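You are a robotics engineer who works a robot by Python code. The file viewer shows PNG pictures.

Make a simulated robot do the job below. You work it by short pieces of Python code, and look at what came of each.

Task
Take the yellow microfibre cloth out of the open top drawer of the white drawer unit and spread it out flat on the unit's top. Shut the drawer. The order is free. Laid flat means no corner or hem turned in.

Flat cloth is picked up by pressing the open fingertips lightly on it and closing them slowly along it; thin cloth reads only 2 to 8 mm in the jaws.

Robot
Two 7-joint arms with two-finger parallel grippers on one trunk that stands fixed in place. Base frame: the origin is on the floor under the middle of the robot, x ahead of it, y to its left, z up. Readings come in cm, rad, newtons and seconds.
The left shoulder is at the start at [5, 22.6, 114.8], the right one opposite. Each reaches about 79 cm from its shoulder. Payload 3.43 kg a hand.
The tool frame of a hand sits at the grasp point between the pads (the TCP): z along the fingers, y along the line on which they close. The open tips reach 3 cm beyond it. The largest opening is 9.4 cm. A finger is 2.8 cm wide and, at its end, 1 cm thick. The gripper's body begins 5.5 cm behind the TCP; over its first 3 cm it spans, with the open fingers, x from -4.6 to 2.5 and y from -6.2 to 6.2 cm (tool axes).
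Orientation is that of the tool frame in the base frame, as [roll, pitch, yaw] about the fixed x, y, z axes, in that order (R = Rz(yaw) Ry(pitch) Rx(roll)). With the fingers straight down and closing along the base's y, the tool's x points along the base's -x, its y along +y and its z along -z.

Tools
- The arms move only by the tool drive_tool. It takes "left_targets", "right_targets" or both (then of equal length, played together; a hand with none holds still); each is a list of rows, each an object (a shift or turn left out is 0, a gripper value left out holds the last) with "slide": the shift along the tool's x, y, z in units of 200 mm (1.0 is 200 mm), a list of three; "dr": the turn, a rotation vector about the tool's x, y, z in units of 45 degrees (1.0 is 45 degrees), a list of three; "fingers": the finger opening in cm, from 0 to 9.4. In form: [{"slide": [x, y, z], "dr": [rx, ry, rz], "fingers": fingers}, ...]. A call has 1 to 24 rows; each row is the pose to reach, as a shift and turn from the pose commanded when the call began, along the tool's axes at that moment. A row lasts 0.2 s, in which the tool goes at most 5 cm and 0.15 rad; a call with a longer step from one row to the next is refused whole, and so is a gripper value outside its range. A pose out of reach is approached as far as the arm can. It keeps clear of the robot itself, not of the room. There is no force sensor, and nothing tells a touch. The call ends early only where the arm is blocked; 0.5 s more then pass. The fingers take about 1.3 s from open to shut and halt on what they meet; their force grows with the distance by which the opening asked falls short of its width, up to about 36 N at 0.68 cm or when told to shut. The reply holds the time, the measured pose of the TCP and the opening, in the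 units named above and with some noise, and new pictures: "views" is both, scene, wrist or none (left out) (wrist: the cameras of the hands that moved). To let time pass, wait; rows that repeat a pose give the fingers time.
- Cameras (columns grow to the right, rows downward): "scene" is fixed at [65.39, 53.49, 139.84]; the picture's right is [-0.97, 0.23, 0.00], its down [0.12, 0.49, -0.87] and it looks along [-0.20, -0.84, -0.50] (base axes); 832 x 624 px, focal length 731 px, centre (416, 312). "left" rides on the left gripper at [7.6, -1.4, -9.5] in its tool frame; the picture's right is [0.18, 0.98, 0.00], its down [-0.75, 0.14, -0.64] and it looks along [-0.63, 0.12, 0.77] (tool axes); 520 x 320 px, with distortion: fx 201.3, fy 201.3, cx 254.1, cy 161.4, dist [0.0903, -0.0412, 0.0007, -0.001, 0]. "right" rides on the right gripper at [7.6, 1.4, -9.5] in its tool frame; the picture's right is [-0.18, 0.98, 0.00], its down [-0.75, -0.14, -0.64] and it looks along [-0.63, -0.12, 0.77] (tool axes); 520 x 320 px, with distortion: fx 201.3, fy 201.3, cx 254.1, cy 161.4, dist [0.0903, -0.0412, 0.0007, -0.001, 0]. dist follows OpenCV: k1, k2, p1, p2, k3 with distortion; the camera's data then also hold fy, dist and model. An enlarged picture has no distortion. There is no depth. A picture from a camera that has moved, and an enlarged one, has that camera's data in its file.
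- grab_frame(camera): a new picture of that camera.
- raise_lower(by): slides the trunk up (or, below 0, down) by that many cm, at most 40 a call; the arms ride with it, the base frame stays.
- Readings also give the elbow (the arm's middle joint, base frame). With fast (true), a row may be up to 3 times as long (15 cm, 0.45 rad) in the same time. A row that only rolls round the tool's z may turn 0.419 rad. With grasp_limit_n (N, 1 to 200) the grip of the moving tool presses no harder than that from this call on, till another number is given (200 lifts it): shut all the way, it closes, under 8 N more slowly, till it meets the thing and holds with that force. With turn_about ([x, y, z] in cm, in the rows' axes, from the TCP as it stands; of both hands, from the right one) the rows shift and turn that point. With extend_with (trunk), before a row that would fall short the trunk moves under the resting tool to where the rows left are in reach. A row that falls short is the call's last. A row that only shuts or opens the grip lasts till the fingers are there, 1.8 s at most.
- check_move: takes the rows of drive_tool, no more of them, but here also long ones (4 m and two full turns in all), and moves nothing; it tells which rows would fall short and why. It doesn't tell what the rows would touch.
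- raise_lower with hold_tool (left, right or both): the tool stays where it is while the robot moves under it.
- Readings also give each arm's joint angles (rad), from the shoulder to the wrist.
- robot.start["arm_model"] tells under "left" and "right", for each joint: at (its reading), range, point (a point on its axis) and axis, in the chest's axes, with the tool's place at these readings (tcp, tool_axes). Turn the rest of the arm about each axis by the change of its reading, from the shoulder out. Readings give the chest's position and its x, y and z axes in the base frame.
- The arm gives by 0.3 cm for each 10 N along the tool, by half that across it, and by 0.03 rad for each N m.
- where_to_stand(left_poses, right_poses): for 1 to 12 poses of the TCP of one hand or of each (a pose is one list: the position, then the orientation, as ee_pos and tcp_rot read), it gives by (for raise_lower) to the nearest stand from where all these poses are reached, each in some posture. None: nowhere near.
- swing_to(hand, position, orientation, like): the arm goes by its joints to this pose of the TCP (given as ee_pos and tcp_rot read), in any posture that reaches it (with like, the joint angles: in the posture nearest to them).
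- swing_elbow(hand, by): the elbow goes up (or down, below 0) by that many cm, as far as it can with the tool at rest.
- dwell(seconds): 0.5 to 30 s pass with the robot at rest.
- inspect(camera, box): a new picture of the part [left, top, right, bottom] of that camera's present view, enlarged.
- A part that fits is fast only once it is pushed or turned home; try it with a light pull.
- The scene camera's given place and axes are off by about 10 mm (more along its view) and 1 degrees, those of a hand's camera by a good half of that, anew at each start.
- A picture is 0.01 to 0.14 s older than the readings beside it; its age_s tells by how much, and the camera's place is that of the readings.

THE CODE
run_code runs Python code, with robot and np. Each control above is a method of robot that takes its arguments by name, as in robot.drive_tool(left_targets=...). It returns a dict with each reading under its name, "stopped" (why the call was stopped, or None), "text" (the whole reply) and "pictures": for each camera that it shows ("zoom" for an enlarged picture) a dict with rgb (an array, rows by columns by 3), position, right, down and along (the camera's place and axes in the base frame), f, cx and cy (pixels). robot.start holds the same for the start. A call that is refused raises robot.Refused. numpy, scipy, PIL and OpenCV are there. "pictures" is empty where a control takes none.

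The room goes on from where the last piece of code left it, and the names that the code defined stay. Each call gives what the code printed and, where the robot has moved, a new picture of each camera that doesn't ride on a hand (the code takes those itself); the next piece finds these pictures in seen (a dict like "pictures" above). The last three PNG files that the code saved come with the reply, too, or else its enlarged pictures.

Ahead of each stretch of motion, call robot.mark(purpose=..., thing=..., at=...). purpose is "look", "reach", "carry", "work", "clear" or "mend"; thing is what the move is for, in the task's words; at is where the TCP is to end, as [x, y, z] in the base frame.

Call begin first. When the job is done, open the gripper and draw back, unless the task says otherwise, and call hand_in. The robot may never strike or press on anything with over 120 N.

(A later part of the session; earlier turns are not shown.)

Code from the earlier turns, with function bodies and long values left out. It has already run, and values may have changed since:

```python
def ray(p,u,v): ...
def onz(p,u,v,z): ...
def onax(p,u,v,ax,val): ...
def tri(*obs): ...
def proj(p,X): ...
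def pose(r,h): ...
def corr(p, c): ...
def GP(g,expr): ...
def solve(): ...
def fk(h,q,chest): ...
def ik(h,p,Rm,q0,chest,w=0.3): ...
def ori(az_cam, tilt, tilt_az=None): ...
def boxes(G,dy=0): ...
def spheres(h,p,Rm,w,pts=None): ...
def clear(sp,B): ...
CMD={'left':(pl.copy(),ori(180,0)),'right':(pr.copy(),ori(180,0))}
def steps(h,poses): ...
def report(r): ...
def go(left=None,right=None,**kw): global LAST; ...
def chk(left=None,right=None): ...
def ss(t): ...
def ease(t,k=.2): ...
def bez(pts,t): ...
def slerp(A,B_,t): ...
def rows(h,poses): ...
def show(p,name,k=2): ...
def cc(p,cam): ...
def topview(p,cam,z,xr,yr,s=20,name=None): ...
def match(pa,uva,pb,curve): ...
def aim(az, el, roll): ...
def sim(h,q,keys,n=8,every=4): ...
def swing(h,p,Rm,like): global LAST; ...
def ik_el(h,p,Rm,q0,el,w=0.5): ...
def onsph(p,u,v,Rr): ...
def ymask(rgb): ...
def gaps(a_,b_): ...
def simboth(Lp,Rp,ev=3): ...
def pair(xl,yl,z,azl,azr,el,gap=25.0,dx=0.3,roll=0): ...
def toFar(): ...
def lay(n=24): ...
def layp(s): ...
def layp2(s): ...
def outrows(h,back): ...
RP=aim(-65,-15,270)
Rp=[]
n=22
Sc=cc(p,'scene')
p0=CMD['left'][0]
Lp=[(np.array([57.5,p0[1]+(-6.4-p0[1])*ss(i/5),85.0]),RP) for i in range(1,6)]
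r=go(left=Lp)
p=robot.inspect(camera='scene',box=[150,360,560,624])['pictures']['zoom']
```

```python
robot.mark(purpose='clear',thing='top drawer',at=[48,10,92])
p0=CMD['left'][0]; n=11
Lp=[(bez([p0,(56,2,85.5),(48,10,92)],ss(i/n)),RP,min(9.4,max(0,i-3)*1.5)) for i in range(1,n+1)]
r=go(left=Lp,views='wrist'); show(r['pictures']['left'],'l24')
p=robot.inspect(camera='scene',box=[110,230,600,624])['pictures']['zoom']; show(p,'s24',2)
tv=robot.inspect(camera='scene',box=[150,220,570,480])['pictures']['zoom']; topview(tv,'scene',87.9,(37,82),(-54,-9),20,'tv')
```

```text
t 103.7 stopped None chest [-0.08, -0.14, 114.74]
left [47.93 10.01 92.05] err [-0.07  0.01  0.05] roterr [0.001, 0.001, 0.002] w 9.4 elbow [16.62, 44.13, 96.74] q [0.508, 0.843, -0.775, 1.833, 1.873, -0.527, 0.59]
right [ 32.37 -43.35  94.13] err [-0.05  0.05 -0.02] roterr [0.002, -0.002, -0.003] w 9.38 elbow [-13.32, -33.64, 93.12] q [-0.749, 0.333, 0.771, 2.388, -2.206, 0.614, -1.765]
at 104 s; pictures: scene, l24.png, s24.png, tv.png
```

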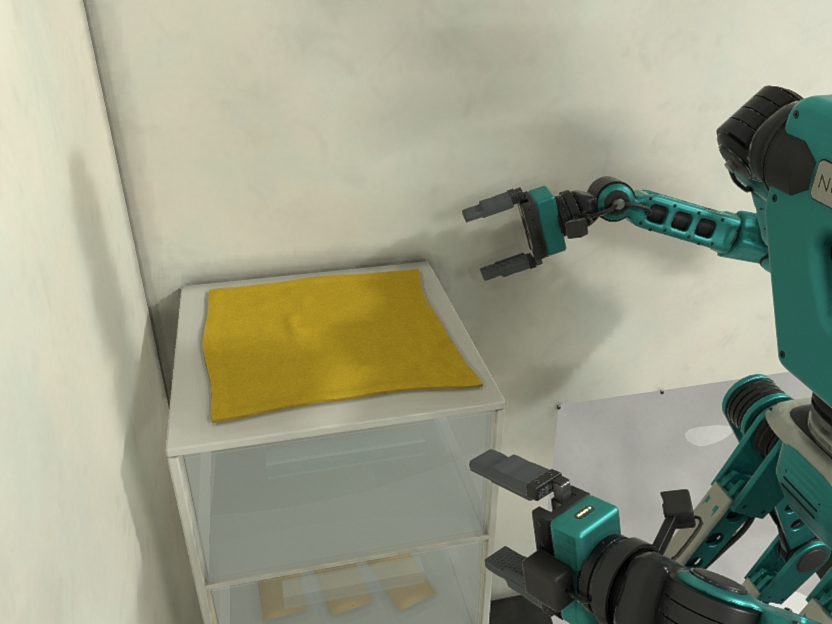

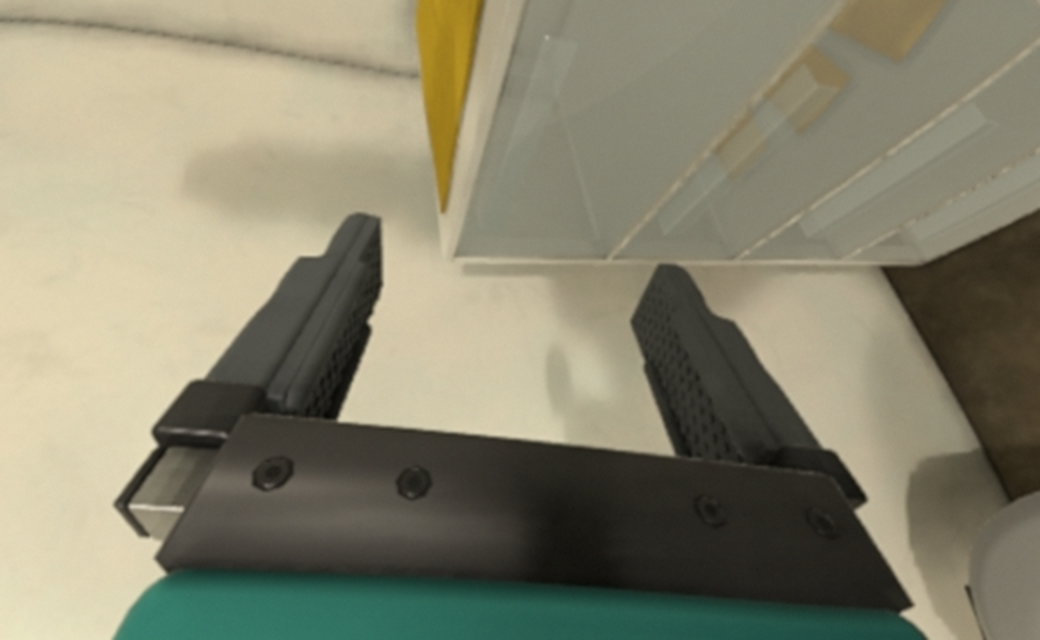

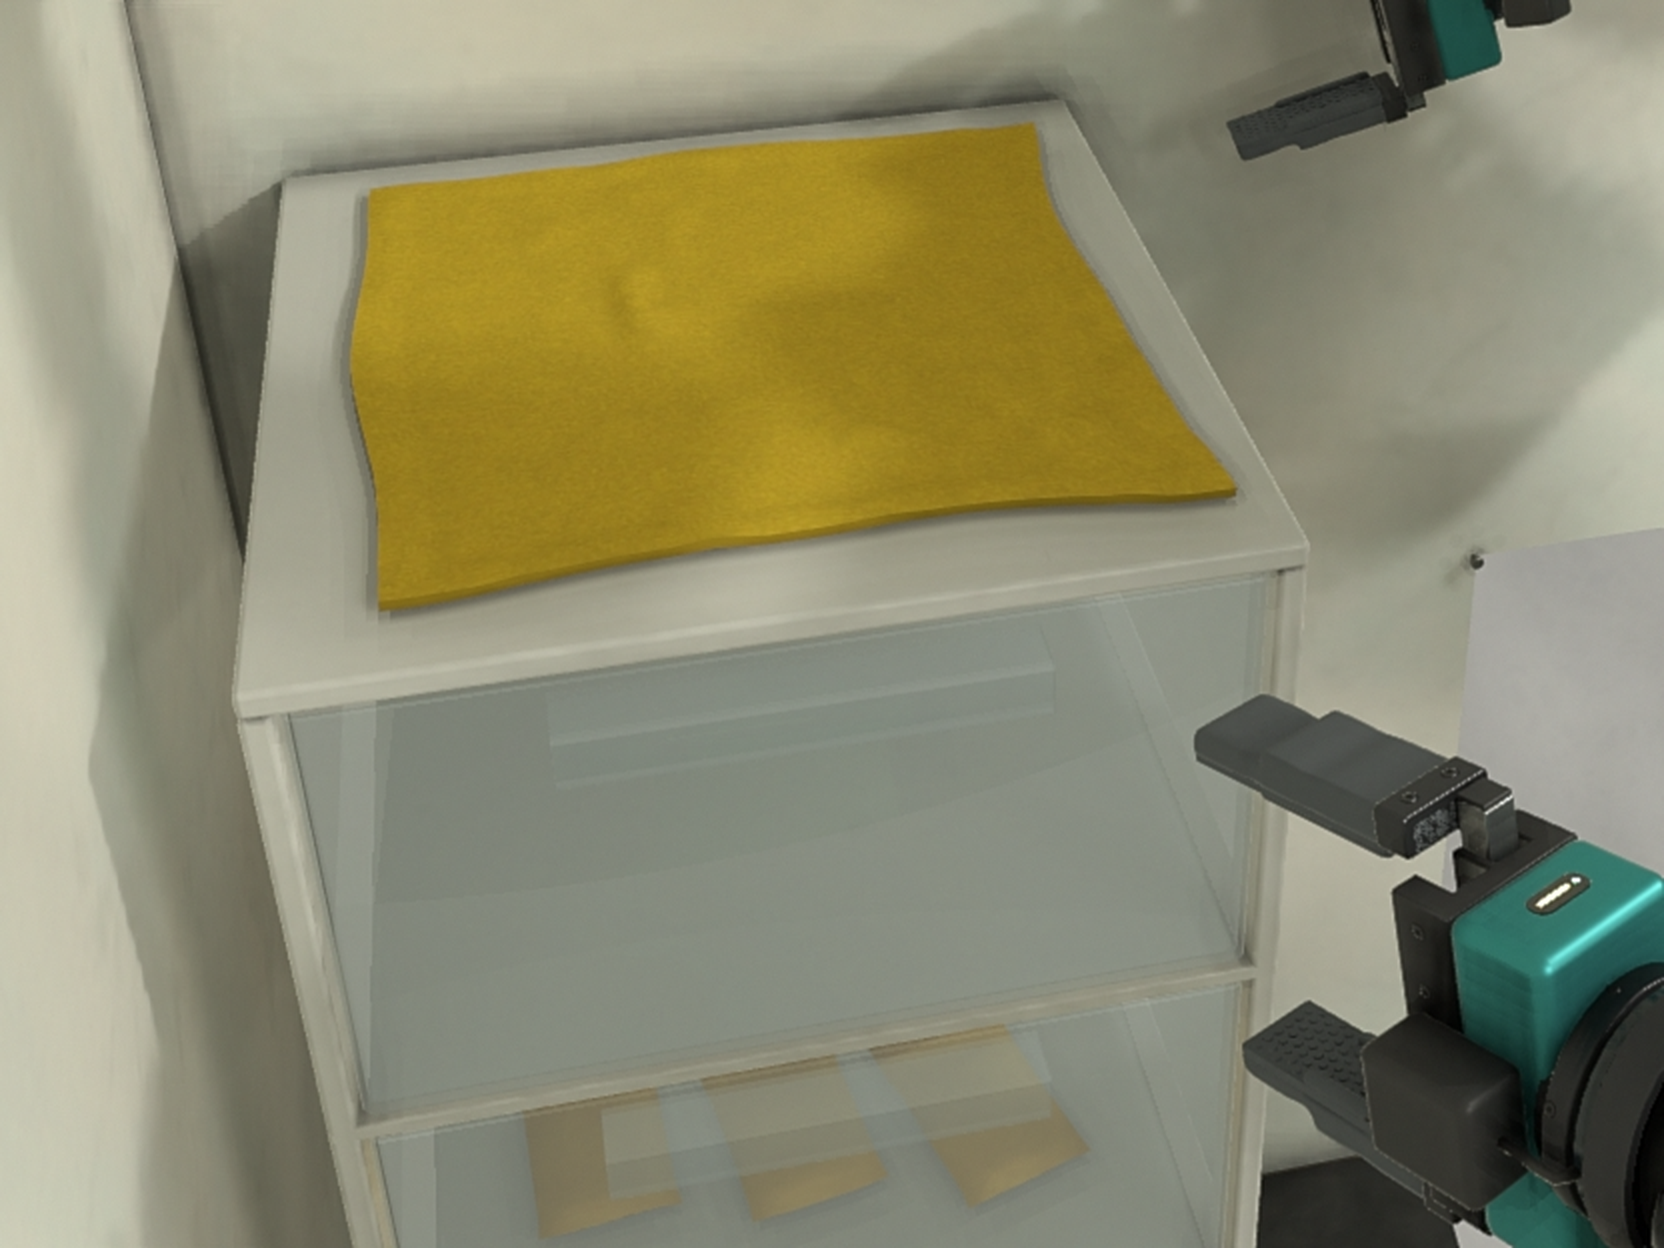

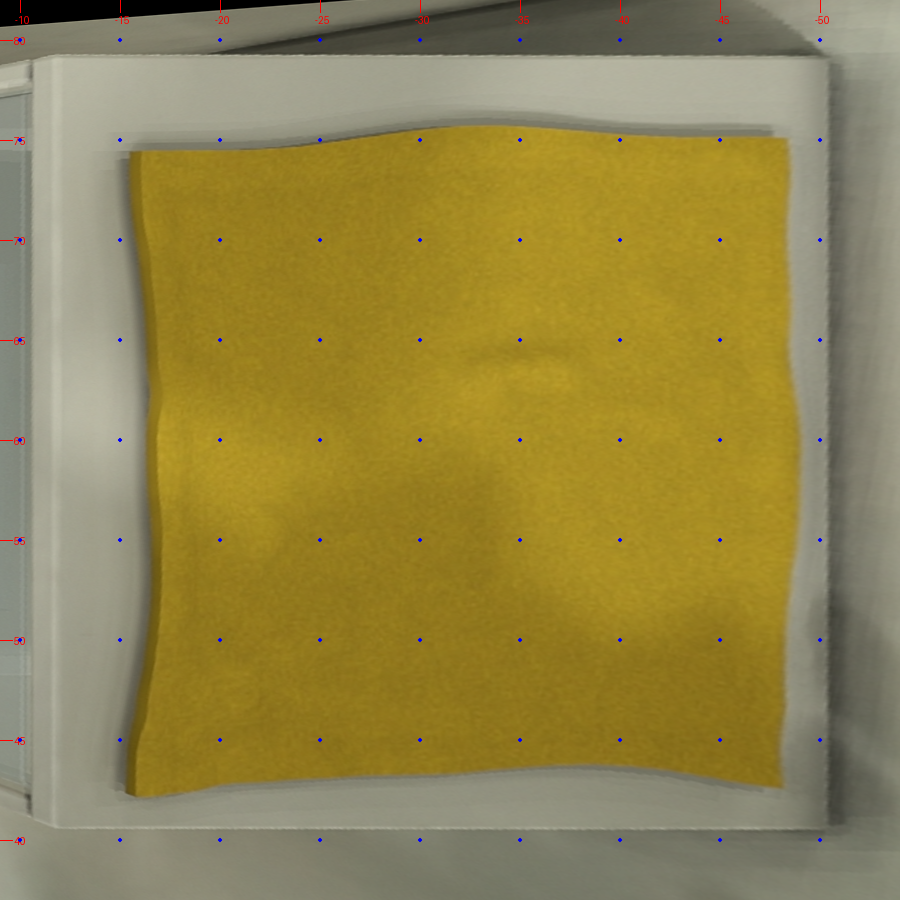

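Request:
hand_in()

```text
Handed in.
```

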